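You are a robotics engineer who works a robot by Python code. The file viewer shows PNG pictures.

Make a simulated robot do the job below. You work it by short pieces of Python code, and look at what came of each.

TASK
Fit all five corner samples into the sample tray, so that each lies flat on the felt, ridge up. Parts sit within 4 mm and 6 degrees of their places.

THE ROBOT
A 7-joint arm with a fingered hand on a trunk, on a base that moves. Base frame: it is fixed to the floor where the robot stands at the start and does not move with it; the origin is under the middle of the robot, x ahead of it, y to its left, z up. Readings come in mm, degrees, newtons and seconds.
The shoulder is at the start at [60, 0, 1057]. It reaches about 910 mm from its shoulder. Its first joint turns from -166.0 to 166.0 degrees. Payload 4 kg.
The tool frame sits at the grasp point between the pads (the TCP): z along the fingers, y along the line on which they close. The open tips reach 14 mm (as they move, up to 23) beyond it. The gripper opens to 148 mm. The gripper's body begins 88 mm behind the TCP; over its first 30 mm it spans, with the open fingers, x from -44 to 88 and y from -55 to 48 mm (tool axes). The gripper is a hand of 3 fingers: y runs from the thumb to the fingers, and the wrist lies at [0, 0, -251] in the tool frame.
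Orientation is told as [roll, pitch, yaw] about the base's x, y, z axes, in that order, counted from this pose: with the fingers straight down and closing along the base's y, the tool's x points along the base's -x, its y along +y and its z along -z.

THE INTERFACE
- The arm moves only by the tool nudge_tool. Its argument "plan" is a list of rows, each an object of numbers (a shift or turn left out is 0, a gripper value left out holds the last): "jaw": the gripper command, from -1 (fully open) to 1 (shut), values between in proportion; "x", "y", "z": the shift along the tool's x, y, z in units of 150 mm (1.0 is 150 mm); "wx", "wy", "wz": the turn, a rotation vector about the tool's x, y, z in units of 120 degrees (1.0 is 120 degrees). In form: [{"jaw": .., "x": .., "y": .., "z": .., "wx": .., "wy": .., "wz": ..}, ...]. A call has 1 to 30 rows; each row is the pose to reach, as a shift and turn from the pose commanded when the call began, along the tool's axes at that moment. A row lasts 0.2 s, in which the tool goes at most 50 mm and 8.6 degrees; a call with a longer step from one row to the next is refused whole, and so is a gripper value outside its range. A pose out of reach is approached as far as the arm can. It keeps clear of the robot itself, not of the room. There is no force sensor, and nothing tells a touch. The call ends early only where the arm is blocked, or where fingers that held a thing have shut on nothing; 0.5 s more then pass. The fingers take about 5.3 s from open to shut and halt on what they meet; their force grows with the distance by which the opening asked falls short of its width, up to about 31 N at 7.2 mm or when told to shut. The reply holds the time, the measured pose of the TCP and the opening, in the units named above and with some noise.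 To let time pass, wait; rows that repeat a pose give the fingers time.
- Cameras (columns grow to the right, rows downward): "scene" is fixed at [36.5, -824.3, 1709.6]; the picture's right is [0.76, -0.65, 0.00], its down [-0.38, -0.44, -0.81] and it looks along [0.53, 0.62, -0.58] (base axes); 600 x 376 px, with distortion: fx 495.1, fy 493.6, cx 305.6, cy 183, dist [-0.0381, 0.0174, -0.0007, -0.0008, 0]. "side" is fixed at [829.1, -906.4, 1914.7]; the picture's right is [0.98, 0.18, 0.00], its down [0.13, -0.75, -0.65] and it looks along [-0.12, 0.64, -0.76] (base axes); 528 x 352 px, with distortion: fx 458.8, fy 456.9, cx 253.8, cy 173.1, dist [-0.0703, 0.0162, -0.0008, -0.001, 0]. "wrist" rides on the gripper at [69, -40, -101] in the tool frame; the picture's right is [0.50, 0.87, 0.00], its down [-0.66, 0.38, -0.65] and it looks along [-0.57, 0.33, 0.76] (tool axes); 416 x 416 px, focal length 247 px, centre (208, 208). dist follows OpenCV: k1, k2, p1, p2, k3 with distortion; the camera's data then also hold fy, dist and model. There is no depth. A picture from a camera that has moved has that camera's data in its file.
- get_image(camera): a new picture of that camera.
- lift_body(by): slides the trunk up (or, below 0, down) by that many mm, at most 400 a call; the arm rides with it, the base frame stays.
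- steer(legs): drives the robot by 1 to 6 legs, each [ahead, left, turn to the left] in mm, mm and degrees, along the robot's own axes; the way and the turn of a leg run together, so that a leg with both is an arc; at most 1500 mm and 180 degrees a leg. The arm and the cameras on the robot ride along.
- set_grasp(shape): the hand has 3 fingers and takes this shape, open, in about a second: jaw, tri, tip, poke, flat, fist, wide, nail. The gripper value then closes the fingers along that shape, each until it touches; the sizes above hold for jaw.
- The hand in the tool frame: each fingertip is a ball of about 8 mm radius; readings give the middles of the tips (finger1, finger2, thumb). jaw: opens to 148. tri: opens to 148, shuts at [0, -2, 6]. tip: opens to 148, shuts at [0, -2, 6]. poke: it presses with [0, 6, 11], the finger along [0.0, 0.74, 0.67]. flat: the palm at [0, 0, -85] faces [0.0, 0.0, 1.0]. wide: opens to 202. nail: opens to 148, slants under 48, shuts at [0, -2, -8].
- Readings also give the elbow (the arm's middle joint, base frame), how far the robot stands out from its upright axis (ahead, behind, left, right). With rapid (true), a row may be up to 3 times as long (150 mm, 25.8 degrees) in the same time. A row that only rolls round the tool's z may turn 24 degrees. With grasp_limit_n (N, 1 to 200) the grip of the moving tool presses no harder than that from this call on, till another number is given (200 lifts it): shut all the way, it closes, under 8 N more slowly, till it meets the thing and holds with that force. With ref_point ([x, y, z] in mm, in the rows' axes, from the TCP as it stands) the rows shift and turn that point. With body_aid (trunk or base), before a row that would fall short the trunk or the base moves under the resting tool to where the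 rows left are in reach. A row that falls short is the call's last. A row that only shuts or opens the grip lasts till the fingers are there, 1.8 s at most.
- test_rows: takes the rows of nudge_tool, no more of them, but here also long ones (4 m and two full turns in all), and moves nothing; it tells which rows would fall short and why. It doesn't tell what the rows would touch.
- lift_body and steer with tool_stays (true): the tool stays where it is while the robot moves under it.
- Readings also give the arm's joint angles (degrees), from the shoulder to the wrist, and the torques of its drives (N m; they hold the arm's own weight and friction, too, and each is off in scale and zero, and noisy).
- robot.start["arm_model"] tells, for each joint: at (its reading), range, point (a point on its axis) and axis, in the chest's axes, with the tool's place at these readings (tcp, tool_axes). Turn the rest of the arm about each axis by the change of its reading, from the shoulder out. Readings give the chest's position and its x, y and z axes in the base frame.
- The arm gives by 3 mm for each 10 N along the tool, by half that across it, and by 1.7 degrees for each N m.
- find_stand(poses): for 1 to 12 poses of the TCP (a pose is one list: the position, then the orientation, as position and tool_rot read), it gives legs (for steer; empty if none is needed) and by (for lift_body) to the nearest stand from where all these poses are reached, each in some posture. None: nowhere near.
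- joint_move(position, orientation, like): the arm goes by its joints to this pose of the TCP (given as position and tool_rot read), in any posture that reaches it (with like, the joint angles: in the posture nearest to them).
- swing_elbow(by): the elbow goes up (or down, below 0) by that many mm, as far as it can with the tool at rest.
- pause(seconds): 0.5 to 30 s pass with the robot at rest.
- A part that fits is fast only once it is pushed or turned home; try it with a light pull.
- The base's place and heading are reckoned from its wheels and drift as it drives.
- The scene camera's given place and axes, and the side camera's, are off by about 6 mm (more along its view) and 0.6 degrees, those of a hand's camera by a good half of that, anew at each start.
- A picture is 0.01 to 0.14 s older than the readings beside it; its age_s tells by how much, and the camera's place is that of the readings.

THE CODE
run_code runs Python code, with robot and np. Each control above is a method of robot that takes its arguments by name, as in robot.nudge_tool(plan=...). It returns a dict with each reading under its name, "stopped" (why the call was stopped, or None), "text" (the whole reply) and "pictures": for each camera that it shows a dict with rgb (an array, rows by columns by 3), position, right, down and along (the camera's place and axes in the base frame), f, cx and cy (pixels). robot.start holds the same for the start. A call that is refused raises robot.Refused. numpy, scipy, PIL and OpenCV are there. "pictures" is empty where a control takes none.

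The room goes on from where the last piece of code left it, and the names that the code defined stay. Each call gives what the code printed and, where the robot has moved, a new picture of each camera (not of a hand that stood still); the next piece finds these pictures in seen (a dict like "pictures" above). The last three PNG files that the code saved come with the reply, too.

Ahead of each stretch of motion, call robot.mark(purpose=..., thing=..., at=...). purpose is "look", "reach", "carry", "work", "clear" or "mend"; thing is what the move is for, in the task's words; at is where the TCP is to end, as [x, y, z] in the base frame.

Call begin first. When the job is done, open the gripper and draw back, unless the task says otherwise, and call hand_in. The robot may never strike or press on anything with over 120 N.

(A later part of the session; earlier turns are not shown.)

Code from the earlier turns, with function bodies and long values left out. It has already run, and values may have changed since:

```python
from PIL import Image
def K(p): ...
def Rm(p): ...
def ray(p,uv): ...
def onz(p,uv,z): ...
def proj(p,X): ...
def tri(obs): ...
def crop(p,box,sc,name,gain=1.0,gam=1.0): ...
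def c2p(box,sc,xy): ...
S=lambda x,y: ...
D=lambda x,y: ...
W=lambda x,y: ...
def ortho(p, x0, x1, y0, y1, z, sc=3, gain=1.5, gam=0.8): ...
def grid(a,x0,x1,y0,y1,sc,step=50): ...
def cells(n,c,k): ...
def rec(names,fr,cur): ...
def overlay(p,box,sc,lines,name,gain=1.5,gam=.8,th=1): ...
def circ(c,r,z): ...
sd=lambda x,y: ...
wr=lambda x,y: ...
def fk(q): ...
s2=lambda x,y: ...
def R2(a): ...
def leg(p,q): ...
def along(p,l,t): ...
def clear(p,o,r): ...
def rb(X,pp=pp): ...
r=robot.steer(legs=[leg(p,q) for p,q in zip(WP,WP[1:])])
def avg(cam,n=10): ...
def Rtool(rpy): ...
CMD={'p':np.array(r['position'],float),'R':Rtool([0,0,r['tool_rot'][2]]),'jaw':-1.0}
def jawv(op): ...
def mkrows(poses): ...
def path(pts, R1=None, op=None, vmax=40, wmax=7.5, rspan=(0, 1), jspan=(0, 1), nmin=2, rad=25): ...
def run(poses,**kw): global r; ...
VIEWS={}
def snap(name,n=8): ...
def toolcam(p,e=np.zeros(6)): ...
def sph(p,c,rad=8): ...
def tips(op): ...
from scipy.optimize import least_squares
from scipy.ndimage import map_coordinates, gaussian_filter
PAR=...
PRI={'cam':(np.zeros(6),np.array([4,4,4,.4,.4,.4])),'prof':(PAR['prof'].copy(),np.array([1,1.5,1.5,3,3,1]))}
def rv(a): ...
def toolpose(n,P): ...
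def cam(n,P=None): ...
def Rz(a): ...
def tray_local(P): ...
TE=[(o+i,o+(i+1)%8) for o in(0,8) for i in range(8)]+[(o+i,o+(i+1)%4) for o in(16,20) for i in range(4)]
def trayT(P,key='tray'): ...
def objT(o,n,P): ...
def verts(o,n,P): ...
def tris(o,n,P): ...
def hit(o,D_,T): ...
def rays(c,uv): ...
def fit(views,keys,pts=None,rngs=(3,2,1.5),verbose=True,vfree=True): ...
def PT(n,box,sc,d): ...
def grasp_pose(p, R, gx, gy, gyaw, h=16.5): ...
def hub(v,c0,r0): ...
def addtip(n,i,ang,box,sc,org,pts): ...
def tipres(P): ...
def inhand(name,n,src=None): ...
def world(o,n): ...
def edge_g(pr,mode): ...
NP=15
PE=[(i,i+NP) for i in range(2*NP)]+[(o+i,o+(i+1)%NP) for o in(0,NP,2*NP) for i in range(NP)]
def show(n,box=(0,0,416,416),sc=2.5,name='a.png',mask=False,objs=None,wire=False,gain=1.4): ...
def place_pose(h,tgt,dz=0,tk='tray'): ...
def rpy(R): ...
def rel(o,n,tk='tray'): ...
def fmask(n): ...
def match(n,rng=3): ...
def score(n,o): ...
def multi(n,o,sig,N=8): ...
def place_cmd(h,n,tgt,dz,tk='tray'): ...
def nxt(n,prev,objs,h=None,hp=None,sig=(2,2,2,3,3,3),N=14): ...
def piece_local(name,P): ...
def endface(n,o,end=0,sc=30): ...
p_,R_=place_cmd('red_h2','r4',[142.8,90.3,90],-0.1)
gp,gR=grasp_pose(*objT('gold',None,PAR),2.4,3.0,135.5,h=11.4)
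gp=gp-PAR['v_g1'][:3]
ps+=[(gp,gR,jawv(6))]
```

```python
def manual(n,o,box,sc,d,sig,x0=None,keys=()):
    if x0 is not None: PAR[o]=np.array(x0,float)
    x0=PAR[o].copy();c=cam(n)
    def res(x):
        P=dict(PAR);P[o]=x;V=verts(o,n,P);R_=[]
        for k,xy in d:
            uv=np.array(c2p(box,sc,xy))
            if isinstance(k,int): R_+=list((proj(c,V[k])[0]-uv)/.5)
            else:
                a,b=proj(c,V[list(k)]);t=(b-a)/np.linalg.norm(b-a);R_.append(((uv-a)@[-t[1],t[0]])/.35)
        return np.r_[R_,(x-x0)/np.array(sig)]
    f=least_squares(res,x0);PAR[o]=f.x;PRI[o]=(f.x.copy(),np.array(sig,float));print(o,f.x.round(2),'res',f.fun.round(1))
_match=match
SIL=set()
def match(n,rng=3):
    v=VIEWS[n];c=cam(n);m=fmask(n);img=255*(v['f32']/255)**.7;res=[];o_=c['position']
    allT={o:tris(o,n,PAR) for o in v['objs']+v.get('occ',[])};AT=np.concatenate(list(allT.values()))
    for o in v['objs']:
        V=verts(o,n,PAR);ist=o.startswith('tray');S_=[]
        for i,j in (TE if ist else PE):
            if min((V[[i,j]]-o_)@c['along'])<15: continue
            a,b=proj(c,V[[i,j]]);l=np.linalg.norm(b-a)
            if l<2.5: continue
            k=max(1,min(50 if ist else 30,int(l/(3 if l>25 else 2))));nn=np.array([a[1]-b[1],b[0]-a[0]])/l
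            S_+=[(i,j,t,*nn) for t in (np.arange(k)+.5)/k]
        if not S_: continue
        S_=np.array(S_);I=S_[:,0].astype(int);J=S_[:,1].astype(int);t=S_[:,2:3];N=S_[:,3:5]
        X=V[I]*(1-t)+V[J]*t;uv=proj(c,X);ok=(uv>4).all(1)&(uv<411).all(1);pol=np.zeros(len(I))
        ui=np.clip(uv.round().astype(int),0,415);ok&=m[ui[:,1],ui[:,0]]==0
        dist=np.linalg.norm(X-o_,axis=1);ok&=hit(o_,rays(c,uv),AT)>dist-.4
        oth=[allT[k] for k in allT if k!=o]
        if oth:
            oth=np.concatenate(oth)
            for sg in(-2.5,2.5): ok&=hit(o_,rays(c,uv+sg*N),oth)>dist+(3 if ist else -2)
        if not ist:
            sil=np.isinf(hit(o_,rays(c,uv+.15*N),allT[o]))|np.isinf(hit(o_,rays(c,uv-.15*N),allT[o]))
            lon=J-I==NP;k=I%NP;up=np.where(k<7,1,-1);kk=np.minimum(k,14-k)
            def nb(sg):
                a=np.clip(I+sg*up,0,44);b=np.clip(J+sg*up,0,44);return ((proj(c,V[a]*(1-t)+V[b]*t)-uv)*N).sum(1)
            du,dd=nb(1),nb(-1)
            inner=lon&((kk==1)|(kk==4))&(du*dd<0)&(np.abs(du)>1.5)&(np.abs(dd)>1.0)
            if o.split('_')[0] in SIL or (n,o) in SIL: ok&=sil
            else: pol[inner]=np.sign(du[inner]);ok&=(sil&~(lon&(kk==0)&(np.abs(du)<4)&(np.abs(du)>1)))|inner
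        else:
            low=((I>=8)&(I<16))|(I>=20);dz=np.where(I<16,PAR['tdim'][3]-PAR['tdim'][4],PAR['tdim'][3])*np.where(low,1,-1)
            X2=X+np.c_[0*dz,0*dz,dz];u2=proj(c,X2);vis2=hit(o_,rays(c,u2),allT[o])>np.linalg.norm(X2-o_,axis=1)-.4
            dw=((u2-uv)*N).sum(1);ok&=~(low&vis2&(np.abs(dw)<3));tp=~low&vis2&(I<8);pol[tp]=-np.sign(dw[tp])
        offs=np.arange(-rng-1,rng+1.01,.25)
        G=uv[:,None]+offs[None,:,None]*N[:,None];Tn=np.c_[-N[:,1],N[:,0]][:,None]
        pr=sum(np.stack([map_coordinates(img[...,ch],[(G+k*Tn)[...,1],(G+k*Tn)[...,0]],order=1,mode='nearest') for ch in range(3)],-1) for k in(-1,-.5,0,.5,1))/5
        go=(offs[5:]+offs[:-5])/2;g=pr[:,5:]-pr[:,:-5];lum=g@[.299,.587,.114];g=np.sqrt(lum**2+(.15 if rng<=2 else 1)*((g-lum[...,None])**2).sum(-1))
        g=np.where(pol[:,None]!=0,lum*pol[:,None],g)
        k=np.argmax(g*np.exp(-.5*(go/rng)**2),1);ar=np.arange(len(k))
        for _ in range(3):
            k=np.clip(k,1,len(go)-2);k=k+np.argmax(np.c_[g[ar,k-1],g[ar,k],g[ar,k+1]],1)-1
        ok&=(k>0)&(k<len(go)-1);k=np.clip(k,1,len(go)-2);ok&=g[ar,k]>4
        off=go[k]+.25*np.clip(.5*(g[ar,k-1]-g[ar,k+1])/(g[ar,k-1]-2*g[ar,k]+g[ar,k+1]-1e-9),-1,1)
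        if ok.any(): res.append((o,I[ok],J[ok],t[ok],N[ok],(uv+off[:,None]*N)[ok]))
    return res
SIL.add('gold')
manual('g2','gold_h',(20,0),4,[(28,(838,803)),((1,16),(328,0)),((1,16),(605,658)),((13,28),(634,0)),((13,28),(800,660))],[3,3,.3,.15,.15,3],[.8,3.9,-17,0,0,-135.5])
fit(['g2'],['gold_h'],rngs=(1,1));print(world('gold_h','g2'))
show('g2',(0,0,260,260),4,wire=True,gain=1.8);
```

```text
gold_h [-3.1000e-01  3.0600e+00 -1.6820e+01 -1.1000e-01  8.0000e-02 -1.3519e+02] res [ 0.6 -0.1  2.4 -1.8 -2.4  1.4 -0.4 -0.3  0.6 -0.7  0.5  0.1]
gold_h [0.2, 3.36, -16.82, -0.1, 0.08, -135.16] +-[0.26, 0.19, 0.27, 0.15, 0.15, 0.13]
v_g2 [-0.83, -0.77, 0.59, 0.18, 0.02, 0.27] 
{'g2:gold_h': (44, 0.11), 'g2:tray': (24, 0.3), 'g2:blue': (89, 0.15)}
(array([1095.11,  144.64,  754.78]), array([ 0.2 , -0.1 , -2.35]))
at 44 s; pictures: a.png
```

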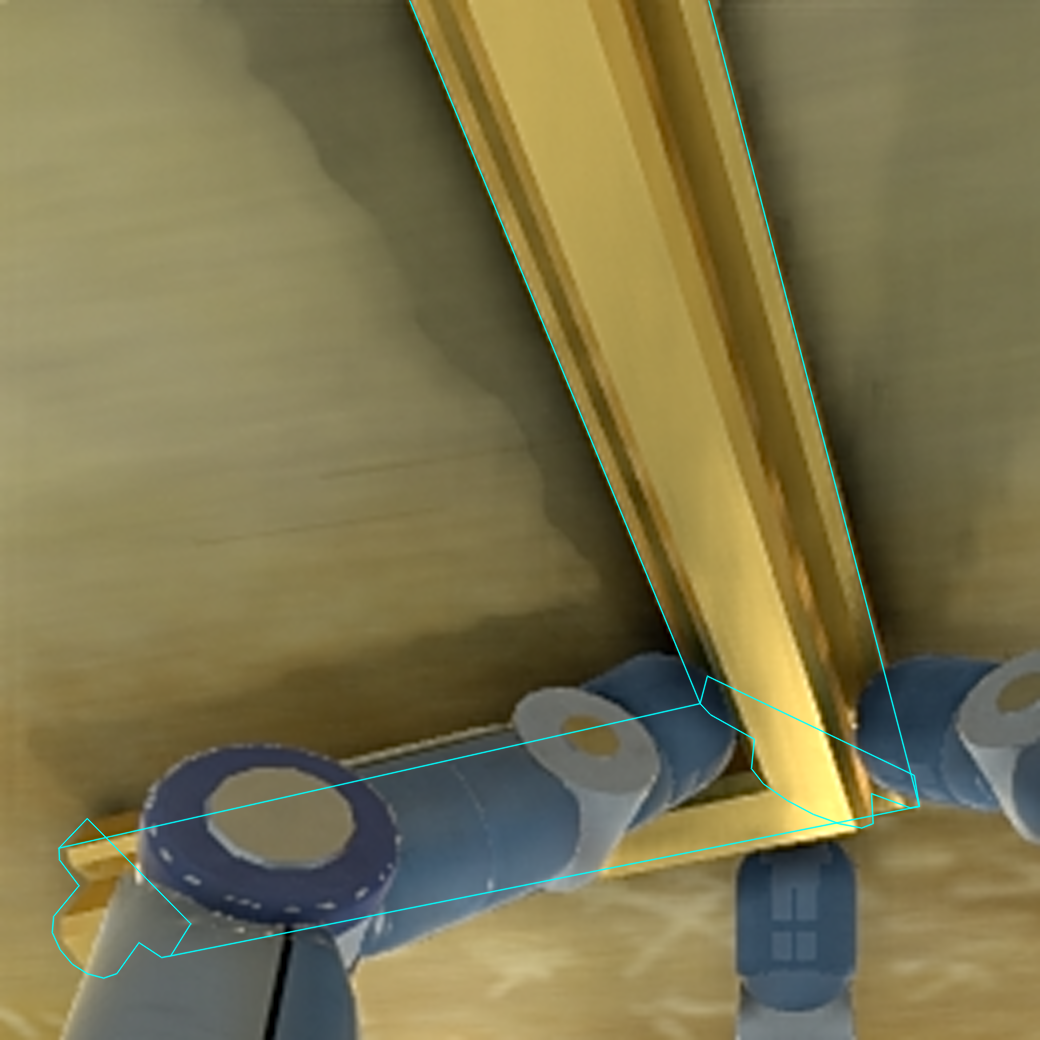

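```python
pg,Rg=place_cmd('gold_h','r5',[13.2,116.3,-90],10)
robot.mark(purpose='carry',thing='gold corner sample',at=pg.round(1).tolist())
run(path([CMD['p']+[0,0,40]],vmax=10))
nxt('g3','g2',['gold_h2','tray','blue'],'gold_h2','gold_h')
print(r['joint torques'])
show('g3',(0,0,260,260),4,wire=True,gain=1.8);
```

```text
7 rows; cmd [1098.5  147.5  811. ] meas [1097.9, 147.1, 812.1] [-0.2, 0.1, 132.5] open 21.1 [[14.3, 9.8, 5.9], [-16.6, 8.6, 5.4], [0.7, -17.8, 6.7]] q [-60.8, 55.0, -36.7, 96.5, 44.9, 44.1, 77.4] chest [632.0, 427.2, 1107.1]
g3 cam in cmd tool [  66.97  -38.39 -102.79] [[0.4985, 0.8669, 0.0019], [-0.6575, 0.3795, -0.6509], [-0.565, 0.3232, 0.7591]]
[-0.7, -16.97, -4.35, -2.87, -0.02, -0.02, 0.1]
at 46 s; pictures: scene, wrist, side, a.png
```

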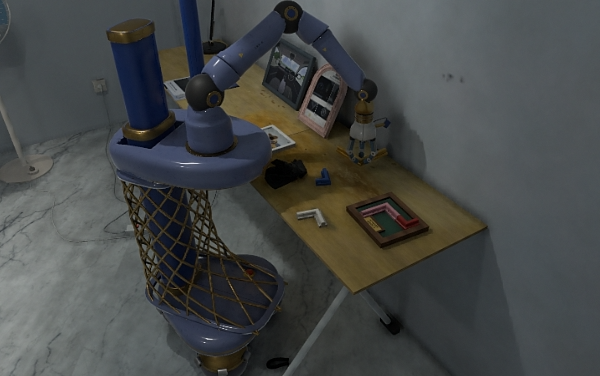

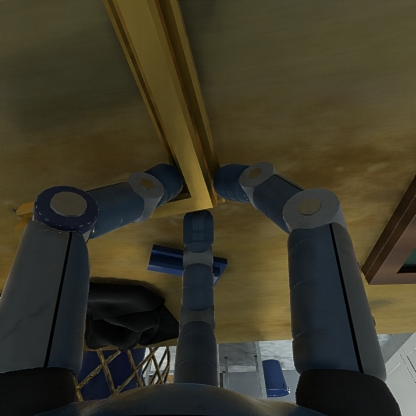

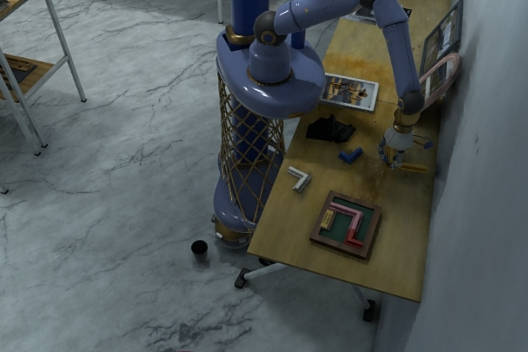

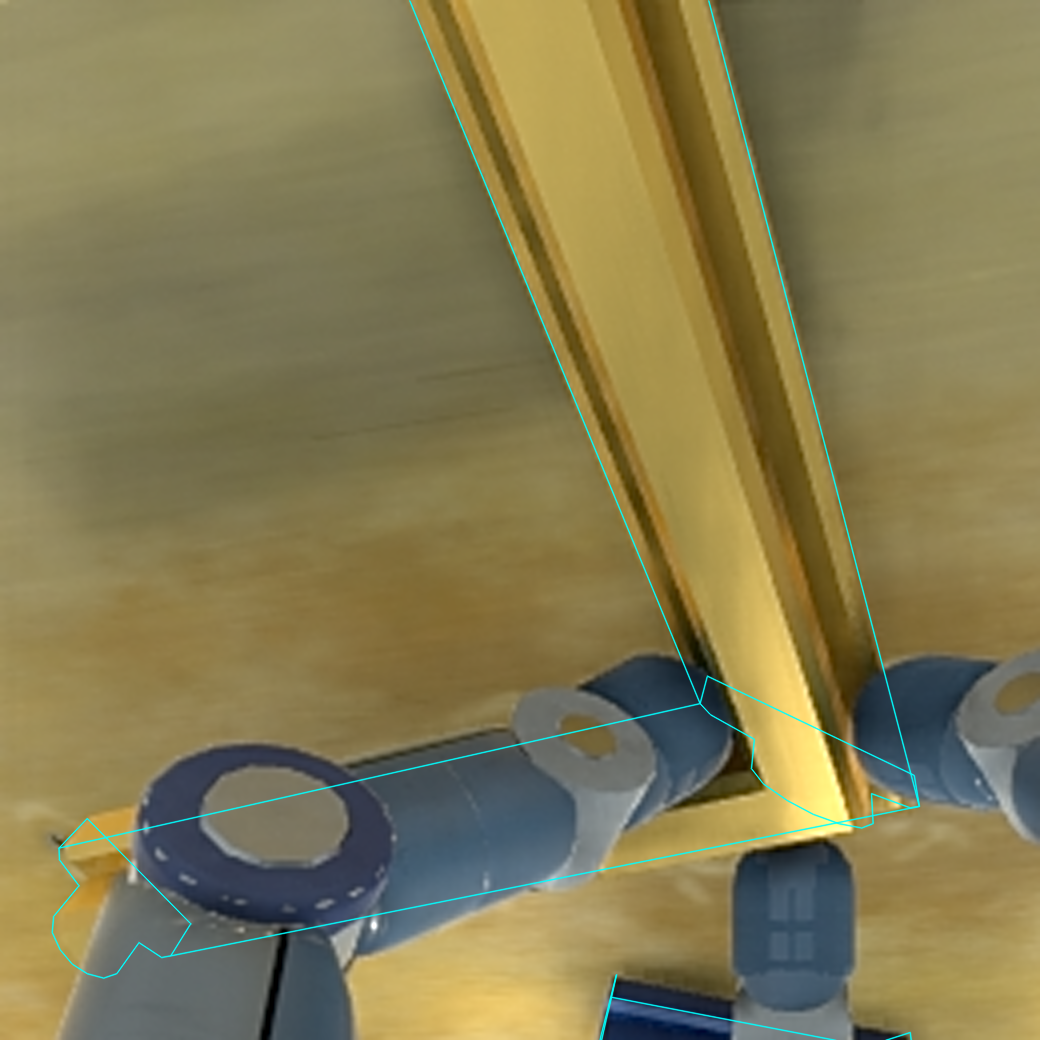

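```python
p_,R_=place_cmd('gold_h','r5',[13.2,116.3,-90],26);print(p_,rpy(R_))
ps=path([(CMD['p']+p_)/2+[0,0,14],p_],R_,vmax=26,wmax=8,rad=200)
print(len(ps),robot.test_rows(plan=mkrows(ps))['text'])
run(ps);nxt('g4','r5',['gold_h3','tray','pink_t','red_t'],'gold_h3','gold_h')
print(r['elbow'])
show('g4',wire=True,gain=2);crop(VIEWS['g4'],(0,0,260,260),4,'b.png',2,.8);
```

```text
[1030.75301103  -41.46101588  808.91380328] [  0.3   -0.1  -58.64]
24 every row is in reach
fingertips at the last pose, as now bent (base frame): [[1029.0, -24.0, 804.0], [1045.0, -51.0, 804.0], [1014.0, -51.0, 804.0]]
24 rows; cmd [1030.8  -41.5  808.9] meas [1031.0, -41.8, 811.1] [0.2, -0.1, -58.5] open 21.4 [[14.3, 9.8, 5.9], [-15.9, 8.6, 5.2], [0.7, -17.8, 6.7]] q [-13.3, 56.5, 0.8, 78.3, -0.6, 45.2, -79.5] chest [632.0, 427.1, 1106.9]
g4 cam in cmd tool [  69.82  -41.18 -102.32] [[0.501, 0.8654, -0.0007], [-0.6572, 0.3799, -0.651], [-0.5631, 0.3266, 0.7591]]
[858.5, 147.8, 1262.8]
at 51 s; pictures: scene, wrist, side, a.png, b.png
```

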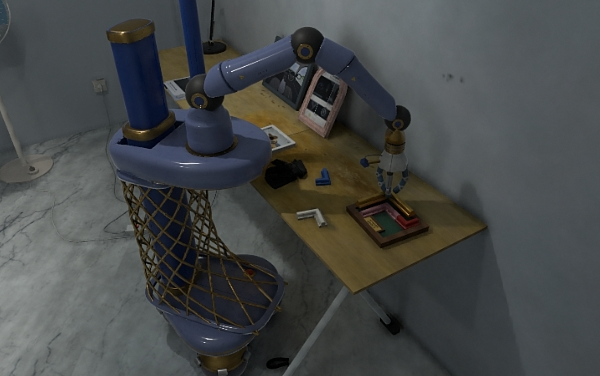

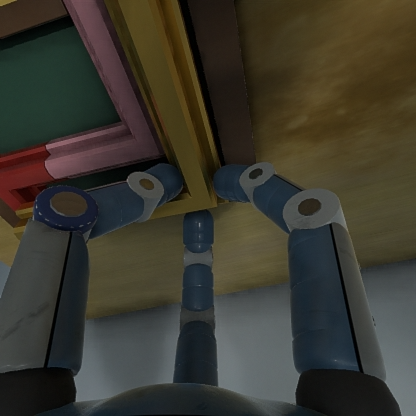

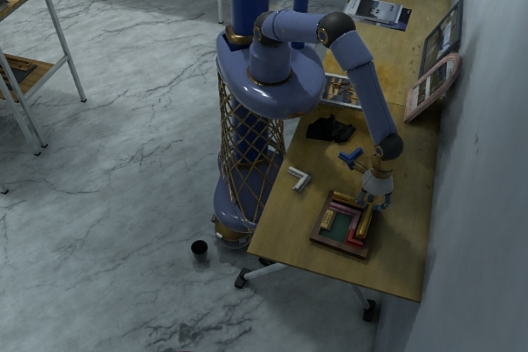

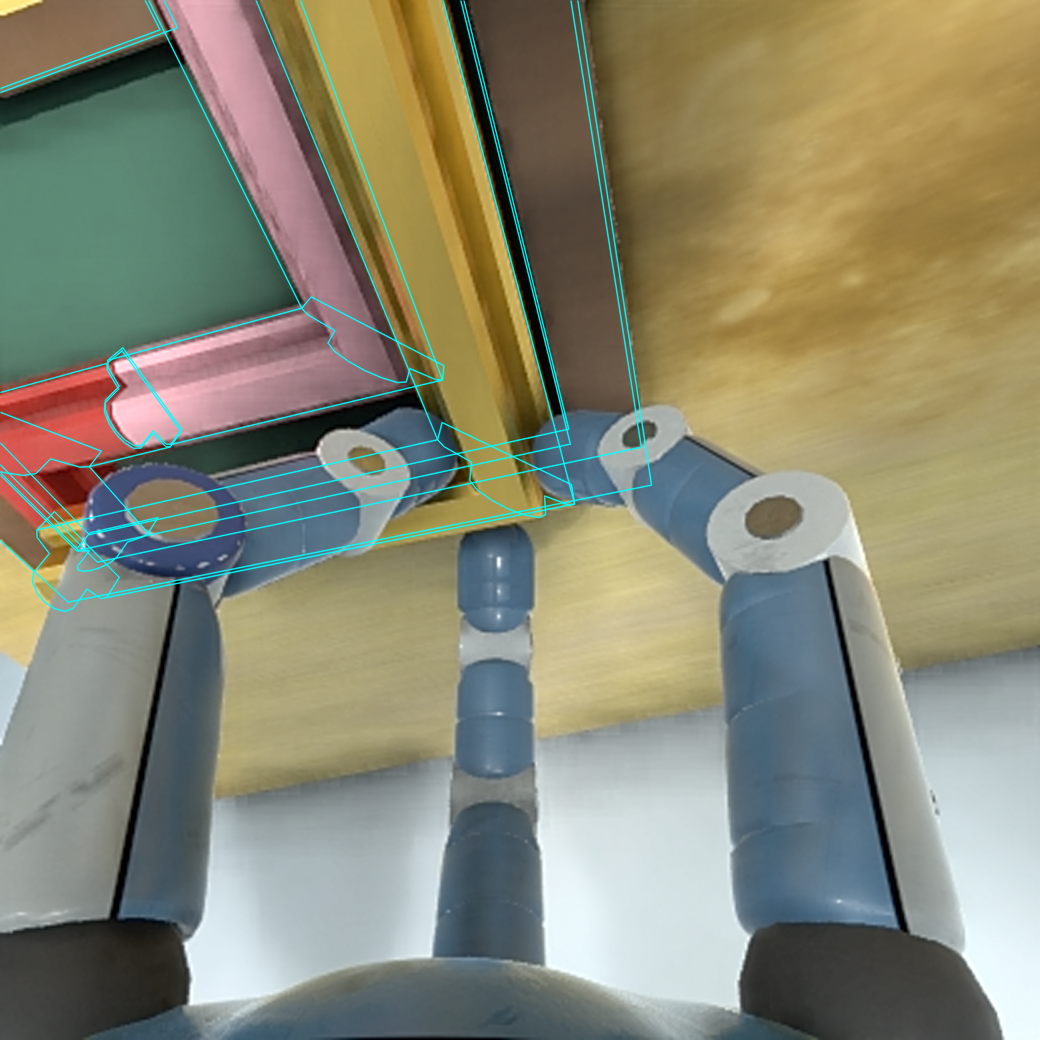

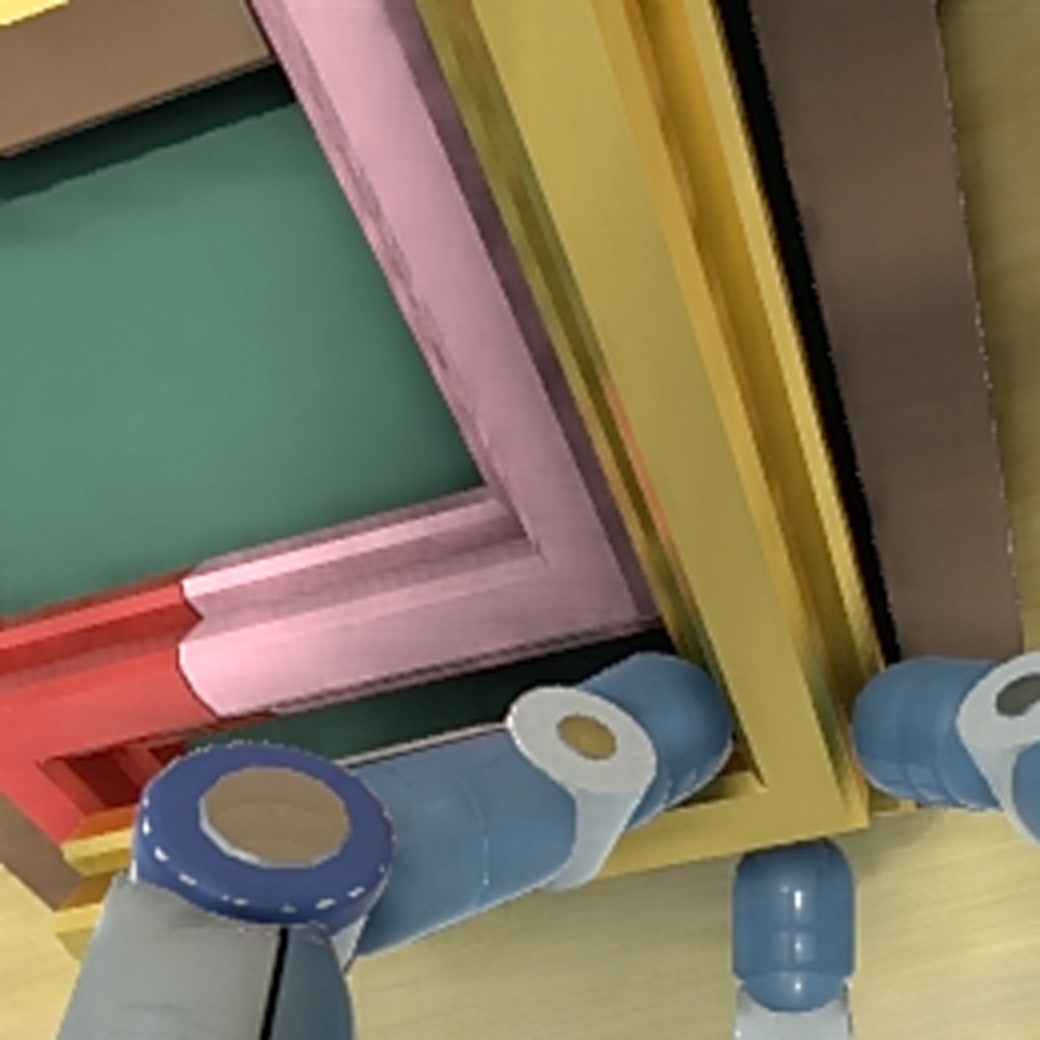

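```python
VIEWS['g4']['objs']=['tray','pink_t','red_t'];VIEWS['g4']['occ']=['gold_h3']
PAR['v_g4']=np.array([-.5,-1.5,0,0,0,0.])
fit(['g4'],[],PT('g4',(0,0),4,{'pink_t':{16:(494,498),31:(182,581),34:(179,648)}}))
fit(['g4'],[],rngs=(5,3,2,1.5,1))
show('g4',(0,0,260,260),4,'a.png',gain=2)
a=np.vstack([np.hstack([show(n,b,12,None,wire=w_,gain=2,objs=[o]) for n,o in(('g2','gold_h'),('g4','gold_h3'))]) for b in[(5,195,50,240)] for w_ in(True,)]+[np.hstack([crop(VIEWS[n],(5,195,50,240),12,None,2,.8) for n in('g2','g4')])]);Image.fromarray(a).save('b.png')
a=np.vstack([np.hstack([show(n,b,12,None,wire=True,gain=2,objs=[o]) for n,o in(('g2','gold_h'),('g4','gold_h3'))]) for b in[(187,180,232,215),(95,0,140,22),(148,0,193,22)]]);Image.fromarray(a).save('c.png')
```

```text
v_g4 [-1.37, -0.91, 0.07, -0.01, 0.02, -0.08] 
1.7134518999166117
v_g4 [-1.73, -0.32, 0.75, -0.04, 0.15, 0.26] 
{'g4:tray': (76, 0.19), 'g4:pink_t': (119, 0.12), 'g4:red_t': (31, 0.25)}
at 51 s; pictures: a.png, b.png, c.png
```

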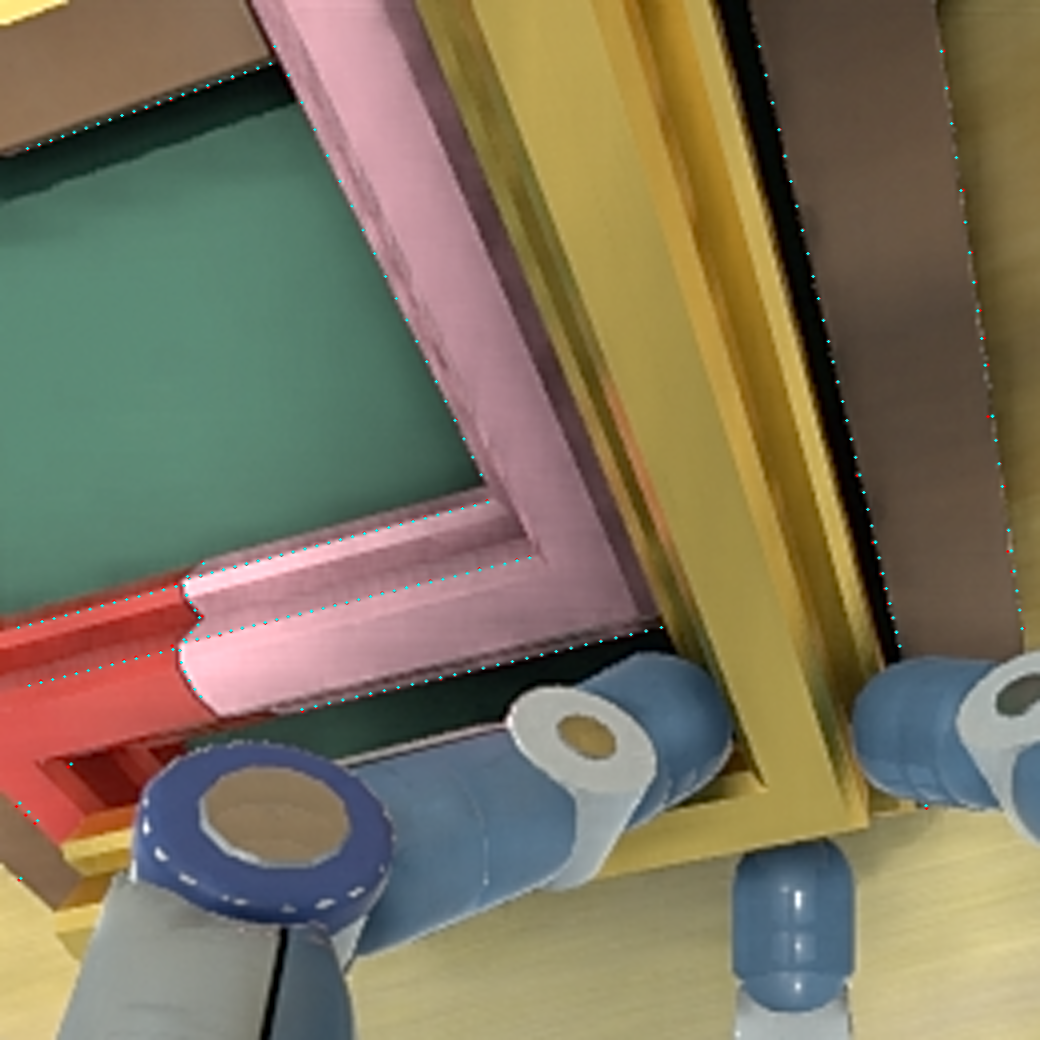

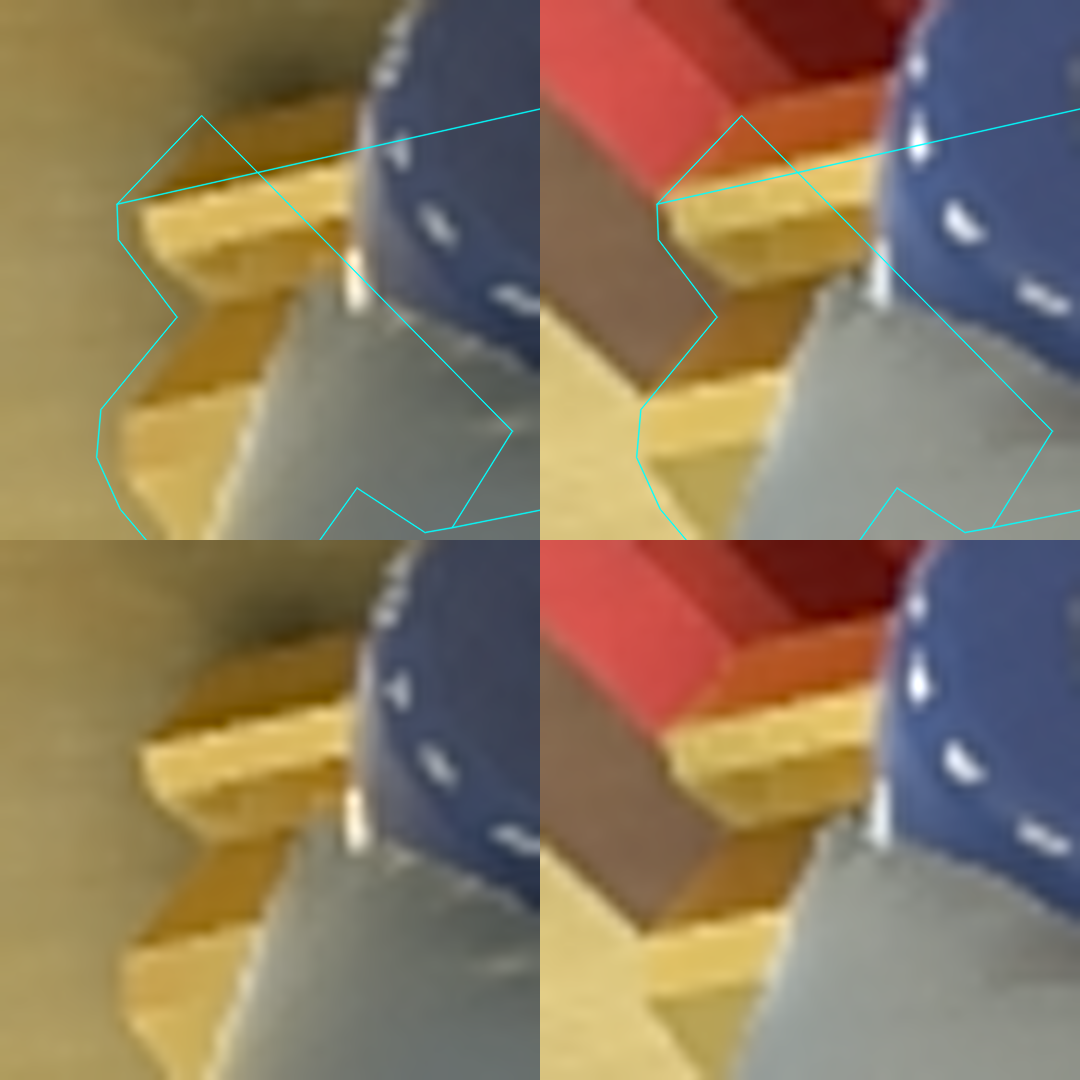

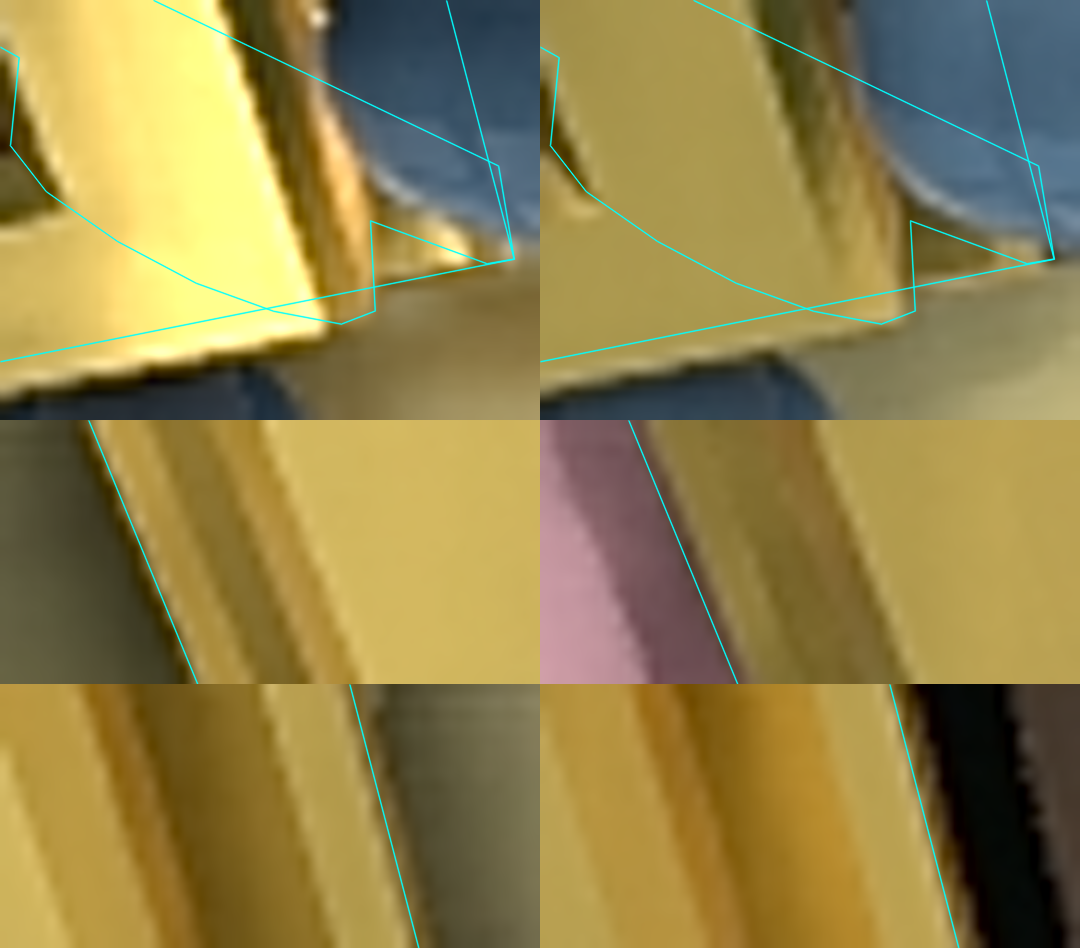

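```python
def Z(box,org,xy): return tuple(c2p(box,12,(xy[0]-org[0],xy[1]-org[1])))
def gpts(o):
    e=lambda *xy:Z((5,195),(o,0),xy);c=lambda *xy:Z((187,180),(o,0),xy);a=lambda *xy:Z((95,0),(o,420),xy);b=lambda *xy:Z((148,0),(o,684),xy);return e,c,a,b
e,c,a,b=gpts(0)
d2=[(31,e(139,209)),(34,e(124,410)),(28,c(514,259)),(25,c(373,312)),((1,16),a(143,552)),((13,28),b(385,816)),((1,16),c2p((20,0),4,(605,658))),((13,28),c2p((20,0),4,(798,660)))]
e,c,a,b=gpts(540)
d4=[(31,e(664,194)),(34,e(645,396)),(28,c(1046,257)),(25,c(905,308)),((1,16),a(697,552)),((13,28),b(931,816)),((1,16),c2p((0,0),4,(680,654))),((13,28),c2p((0,0),4,(876,660)))]
for sig in([3,3,.4,.2,.2,3],[3,3,2,.3,.3,3]):
    manual('g2','gold_h',(0,0),1,d2,sig,[.5,3.6,-16.8,0,0,-135.3]);x=PAR['gold_h'].copy()
    manual('g4','gold_h3',(0,0),1,d4,[3,3,sig[2],.5,.5,3],x+[0,0,0,.4,0,0]);print(rel('gold_h3','g4'))
    V=verts('gold_h3','g4',PAR);tp,tR=trayT(PAR);print(((V[[0,14,29,44,30]]-tp)@tR-[0,0,PAR['tdim'][4]]).round(1))
def thumbgap(h,tgt,dz,tau):
    tp,tR=trayT(PAR);R=tR@Rz(tgt[2])@rv(np.array([-1,1,0])/2**.5*tau);p=tp+tR@np.r_[tgt[:2],PAR['tdim'][4]+dz];x=PAR[h]
    Ru=R@(rv([x[3],x[4],0])@Rz(x[5])).T;P_=p-Ru@x[:3];Rt_=Ru@np.diag([-1.,1,-1])
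    t=np.array(r['fingertips'][2]);u=np.array([0,-np.sin(np.radians(22)),-np.cos(np.radians(22))])
    C=np.array([P_+Rt_@(t+k*u) for k in np.arange(5.9,25,1)])
    V=verts('pink_t','g4',PAR);S_=np.concatenate([V[i]*(1-s)+V[j]*s for i,j in PE for s in [np.linspace(0,1,60)[:,None]]])
    Vg=(piece_local('gold',PAR)@R.T+p-tp)@tR-[0,0,PAR['tdim'][4]]
    return round(float(np.linalg.norm(C[:,None]-S_[None],axis=2).min()-8.9),1),Vg[[0,14,29],2].round(1),P_,Rt_
for tau in(0,3,5):
    print(tau,[(dz,)+thumbgap('gold_h3',[13.1,116.5,-90],dz,tau)[:2] for dz in(6,8,10,12)])
```

```text
gold_h [ 6.7000e-01  3.8400e+00 -1.7370e+01  4.0000e-02  6.0000e-02 -1.3505e+02] res [-0.3 -0.4 -0.4  0.1  0.3  0.4  0.7  0.2  0.5 -0.9 -1.8  2.1  0.1  0.1
 -1.4  0.2  0.3  0.1]
gold_h3 [ 9.5000e-01  3.4900e+00 -1.7660e+01  1.8000e-01 -1.2000e-01 -1.3546e+02] res [-0.3 -0.5 -0.1 -0.2 -0.2  0.6  0.3  0.4  0.2 -0.9 -0.6  1.7  0.1 -0.1
 -0.7 -0.5 -0.4 -0.1]
(array([ 14.08, 115.02,  25.85]), array([ -0.11,   0.36, -89.81]))
[[ 26.9  -1.1  25.1]
 [  2.1  -1.2  25.1]
 [  1.7 127.4  25.9]
 [130.2 127.8  25.7]
 [130.3 103.   25.5]]
gold_h [ 9.9000e-01  3.9200e+00 -1.7860e+01 -1.6000e-01  5.0000e-02 -1.3513e+02] res [ 0.  -0.4 -0.   0.1 -0.1  0.2  0.5 -0.1  0.9 -1.  -1.8  1.6  0.2  0.1
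 -0.5 -0.5  0.2  0.1]
gold_h3 [ 1.2600e+00  3.5700e+00 -1.8150e+01 -1.3000e-01 -5.0000e-02 -1.3556e+02] res [-0.2 -0.3  0.2 -0.  -0.6  0.3  0.1  0.2  0.4 -0.8 -0.5  1.4  0.1 -0.1
 -0.1 -0.7 -0.2 -0.1]
(array([ 14.24, 115.3 ,  25.36]), array([ 6.000e-02,  8.000e-02, -8.991e+01]))
[[ 26.8  -0.8  25.2]
 [  2.   -0.9  25.2]
 [  1.8 127.7  25.4]
 [130.4 127.9  25.5]
 [130.4 103.1  25.5]]
0 [(6, -1.1, array([6., 6., 6.])), (8, 0.3, array([8., 8., 8.])), (10, 1.8, array([10., 10., 10.])), (12, 3.5, array([12., 12., 12.]))]
3 [(6, -2.5, array([1.2, 2.2, 6.9])), (8, -1.2, array([3.2, 4.2, 8.9])), (10, 0.3, array([ 5.2,  6.2, 10.9])), (12, 2.0, array([ 7.2,  8.2, 12.9]))]
5 [(6, -3.4, array([-1.9, -0.4,  7.5])), (8, -2.1, array([0.1, 1.6, 9.5])), (10, -0.7, array([ 2.1,  3.6, 11.5])), (12, 1.0, array([ 4.1,  5.6, 13.5]))]
at 51 s; pictures: none, as the robot has not moved
```

```python
PAR['gold_h3']=np.array([1.1,3.53,-17.9,0.05,-0.08,-135.5])
def gcmd(n,tgt,dz,tau,h='gold_h3'):
    g,zz,P_,Rt_=thumbgap(h,tgt,dz,tau);print('thumb gap',g,zz);e=PAR['v_'+n];return P_-e[:3],rv(e[3:]).T@Rt_
p_,R_=gcmd('g4',[13.3,116.4,-90.05],11,4.5)
robot.mark(purpose='carry',thing='gold corner sample',at=p_.round(1).tolist())
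run(path([p_+[0,0,10.5],p_],R_,vmax=3,wmax=2,rspan=(0.1,.65),rad=2))
v=nxt('g5','g4',['tray','pink_t','red_t']);v['occ']=['gold_h3']
fit(['g5'],[],rngs=(3,2,1.5,1));print(rel('gold_h3','g5'),r['joint torques'])
show('g5',(0,0,260,260),4,wire=True,gain=2,objs=['tray','pink_t','gold_h3']);crop(v,(0,0,260,260),4,'b.png',2.2,.7)
sc_=avg('scene');sd_=avg('side');Image.fromarray(np.vstack([crop(sc_,(340,180,435,250),8,None,1.8,.8),crop(sd_,(300,185,395,262),8,None,1.8,.8)])).save('c.png')
```

```text
thumb gap 0.2 [ 3.9  5.2 12.4]
7 rows; cmd [1031.   -41.6  794. ] meas [1029.7, -43.2, 795.4] [4.6, -0.1, -58.9] open 21.4 [[14.3, 9.8, 5.9], [-15.9, 8.6, 5.2], [0.7, -17.8, 6.7]] q [-9.3, 58.0, 4.1, 78.6, 1.6, 42.8, -82.9] chest [631.9, 427.0, 1106.9]
g5 cam in cmd tool [  69.88  -41.31 -102.57] [[0.498, 0.8672, -0.0004], [-0.6564, 0.3767, -0.6536], [-0.5667, 0.3258, 0.7568]]
v_g5 [-1.54, -0.76, 0.89, -0.01, 0.1, 0.06] 
{'g5:tray': (50, 0.14), 'g5:pink_t': (140, 0.15), 'g5:red_t': (20, 0.24)}
(array([ 13.67, 116.71,  11.14]), array([ -3.23,   3.22, -90.34])) [-0.55, -18.97, 0.35, -4.43, 0.05, -0.1, 0.09]
at 53 s; pictures: scene, wrist, side, a.png, b.png, c.png
```

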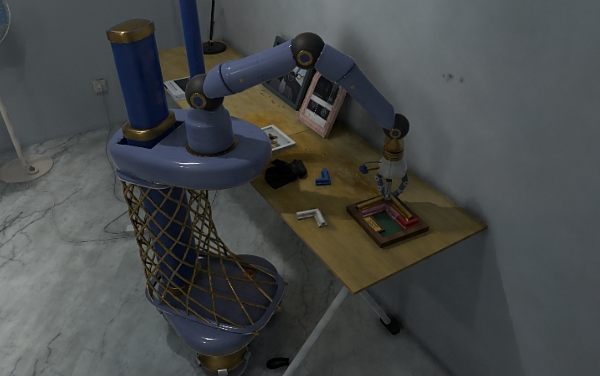

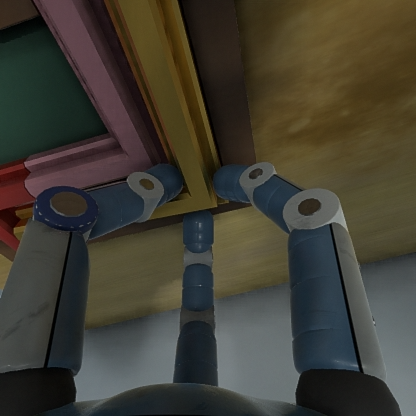

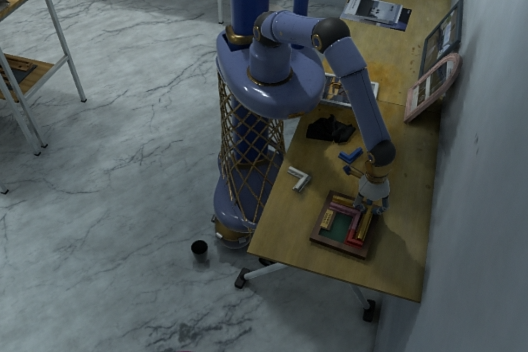

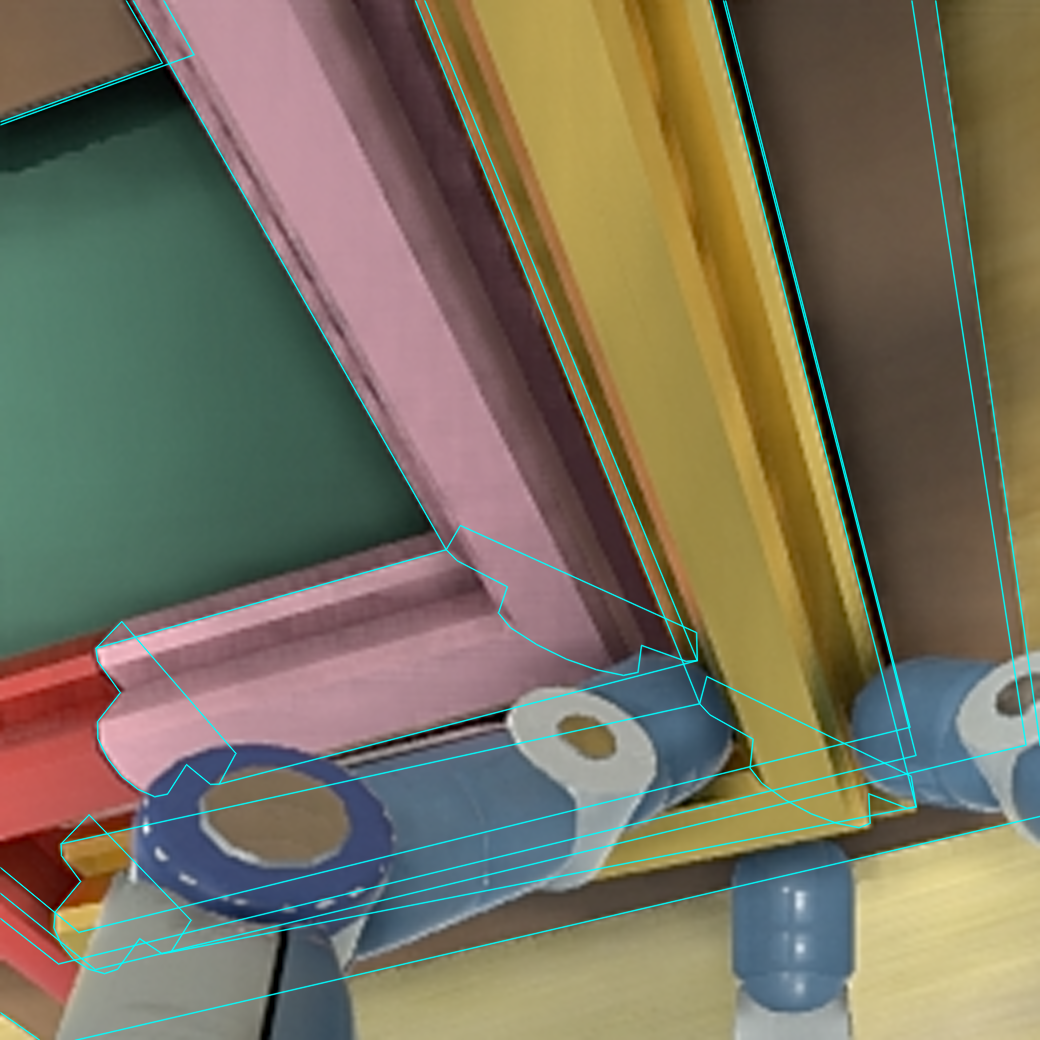

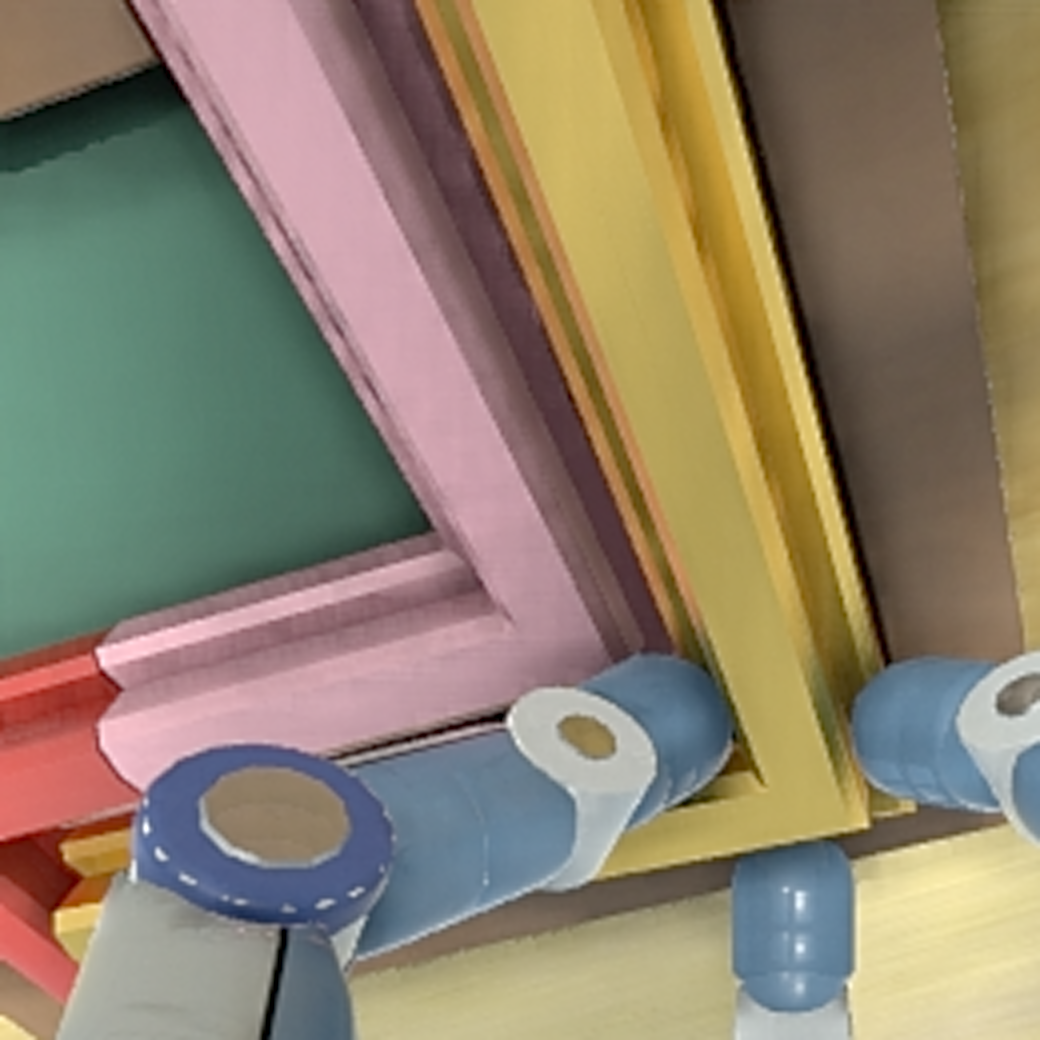

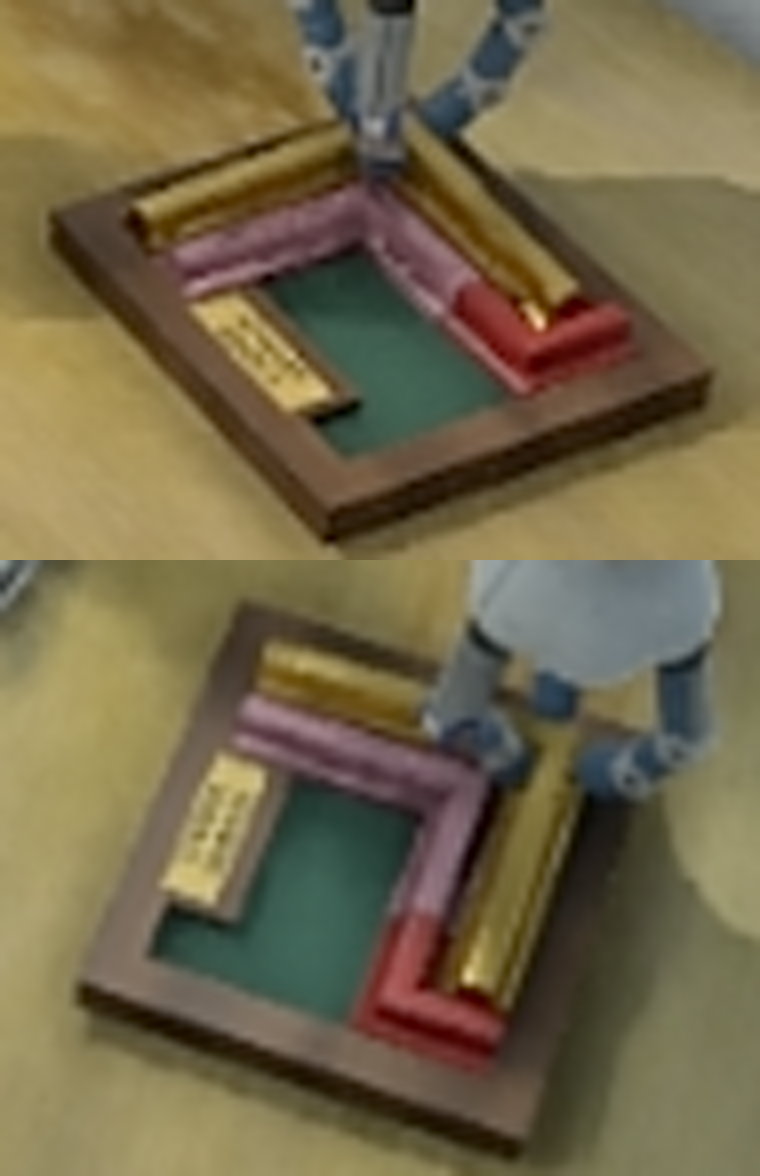

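```python
robot.mark(purpose='clear',thing='gold corner sample',at=(CMD['p']+[0,0,10]).round(1).tolist())
p_,R_=CMD['p'],CMD['R']
run([(p_,R_,jawv(25)),(p_+[0,0,2],R_,jawv(25)),(p_+[0,0,6],R_,jawv(29)),(p_+[0,0,10],R_,jawv(33))])
v=nxt('g6','g5',['tray','pink_t','red_t','gold_t']);PAR['gold_t']=np.array([13.4,116.6,-90]);PRI['gold_t']=(PAR['gold_t'].copy(),np.array([2,2,1.]))
PRI['pink_t']=(PAR['pink_t'].copy(),np.array([1,1,1.]));PRI['red_t']=(PAR['red_t'].copy(),np.array([1,1,1.]))
fit(['g6'],['gold_t'],rngs=(2,1.5,1))
show('g6',(0,0,260,260),4,wire=True,gain=2)
sc_=avg('scene');sd_=avg('side');Image.fromarray(np.vstack([crop(sc_,(340,180,435,250),8,None,1.8,.8),crop(sd_,(300,185,395,262),8,None,1.8,.8)])).save('c.png')
```

```text
4 rows; cmd [1031.   -41.6  804. ] meas [1030.0, -41.4, 805.9] [4.5, -0.1, -58.9] open 31.7 [[20.4, 11.4, 5.8], [-21.1, 12.6, 6.0], [-0.1, -24.5, 5.7]] q [-9.3, 56.7, 4.1, 79.2, 1.5, 43.5, -82.8] chest [631.8, 427.2, 1106.9]
g6 cam in cmd tool [  70.74  -41.38 -102.47] [[0.4986, 0.8669, 0.0002], [-0.6561, 0.3775, -0.6535], [-0.5666, 0.3257, 0.7569]]
gold_t [13.9, 116.3, -89.94] +-[0.13, 0.16, 0.12]
v_g6 [-1.75, -0.39, 0.9, -0.03, 0.15, 0.05] 
{'g6:tray': (76, 0.14), 'g6:pink_t': (137, 0.14), 'g6:red_t': (23, 0.18), 'g6:gold_t': (64, 0.11)}
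at 54 s; pictures: scene, wrist, side, a.png, c.png
```

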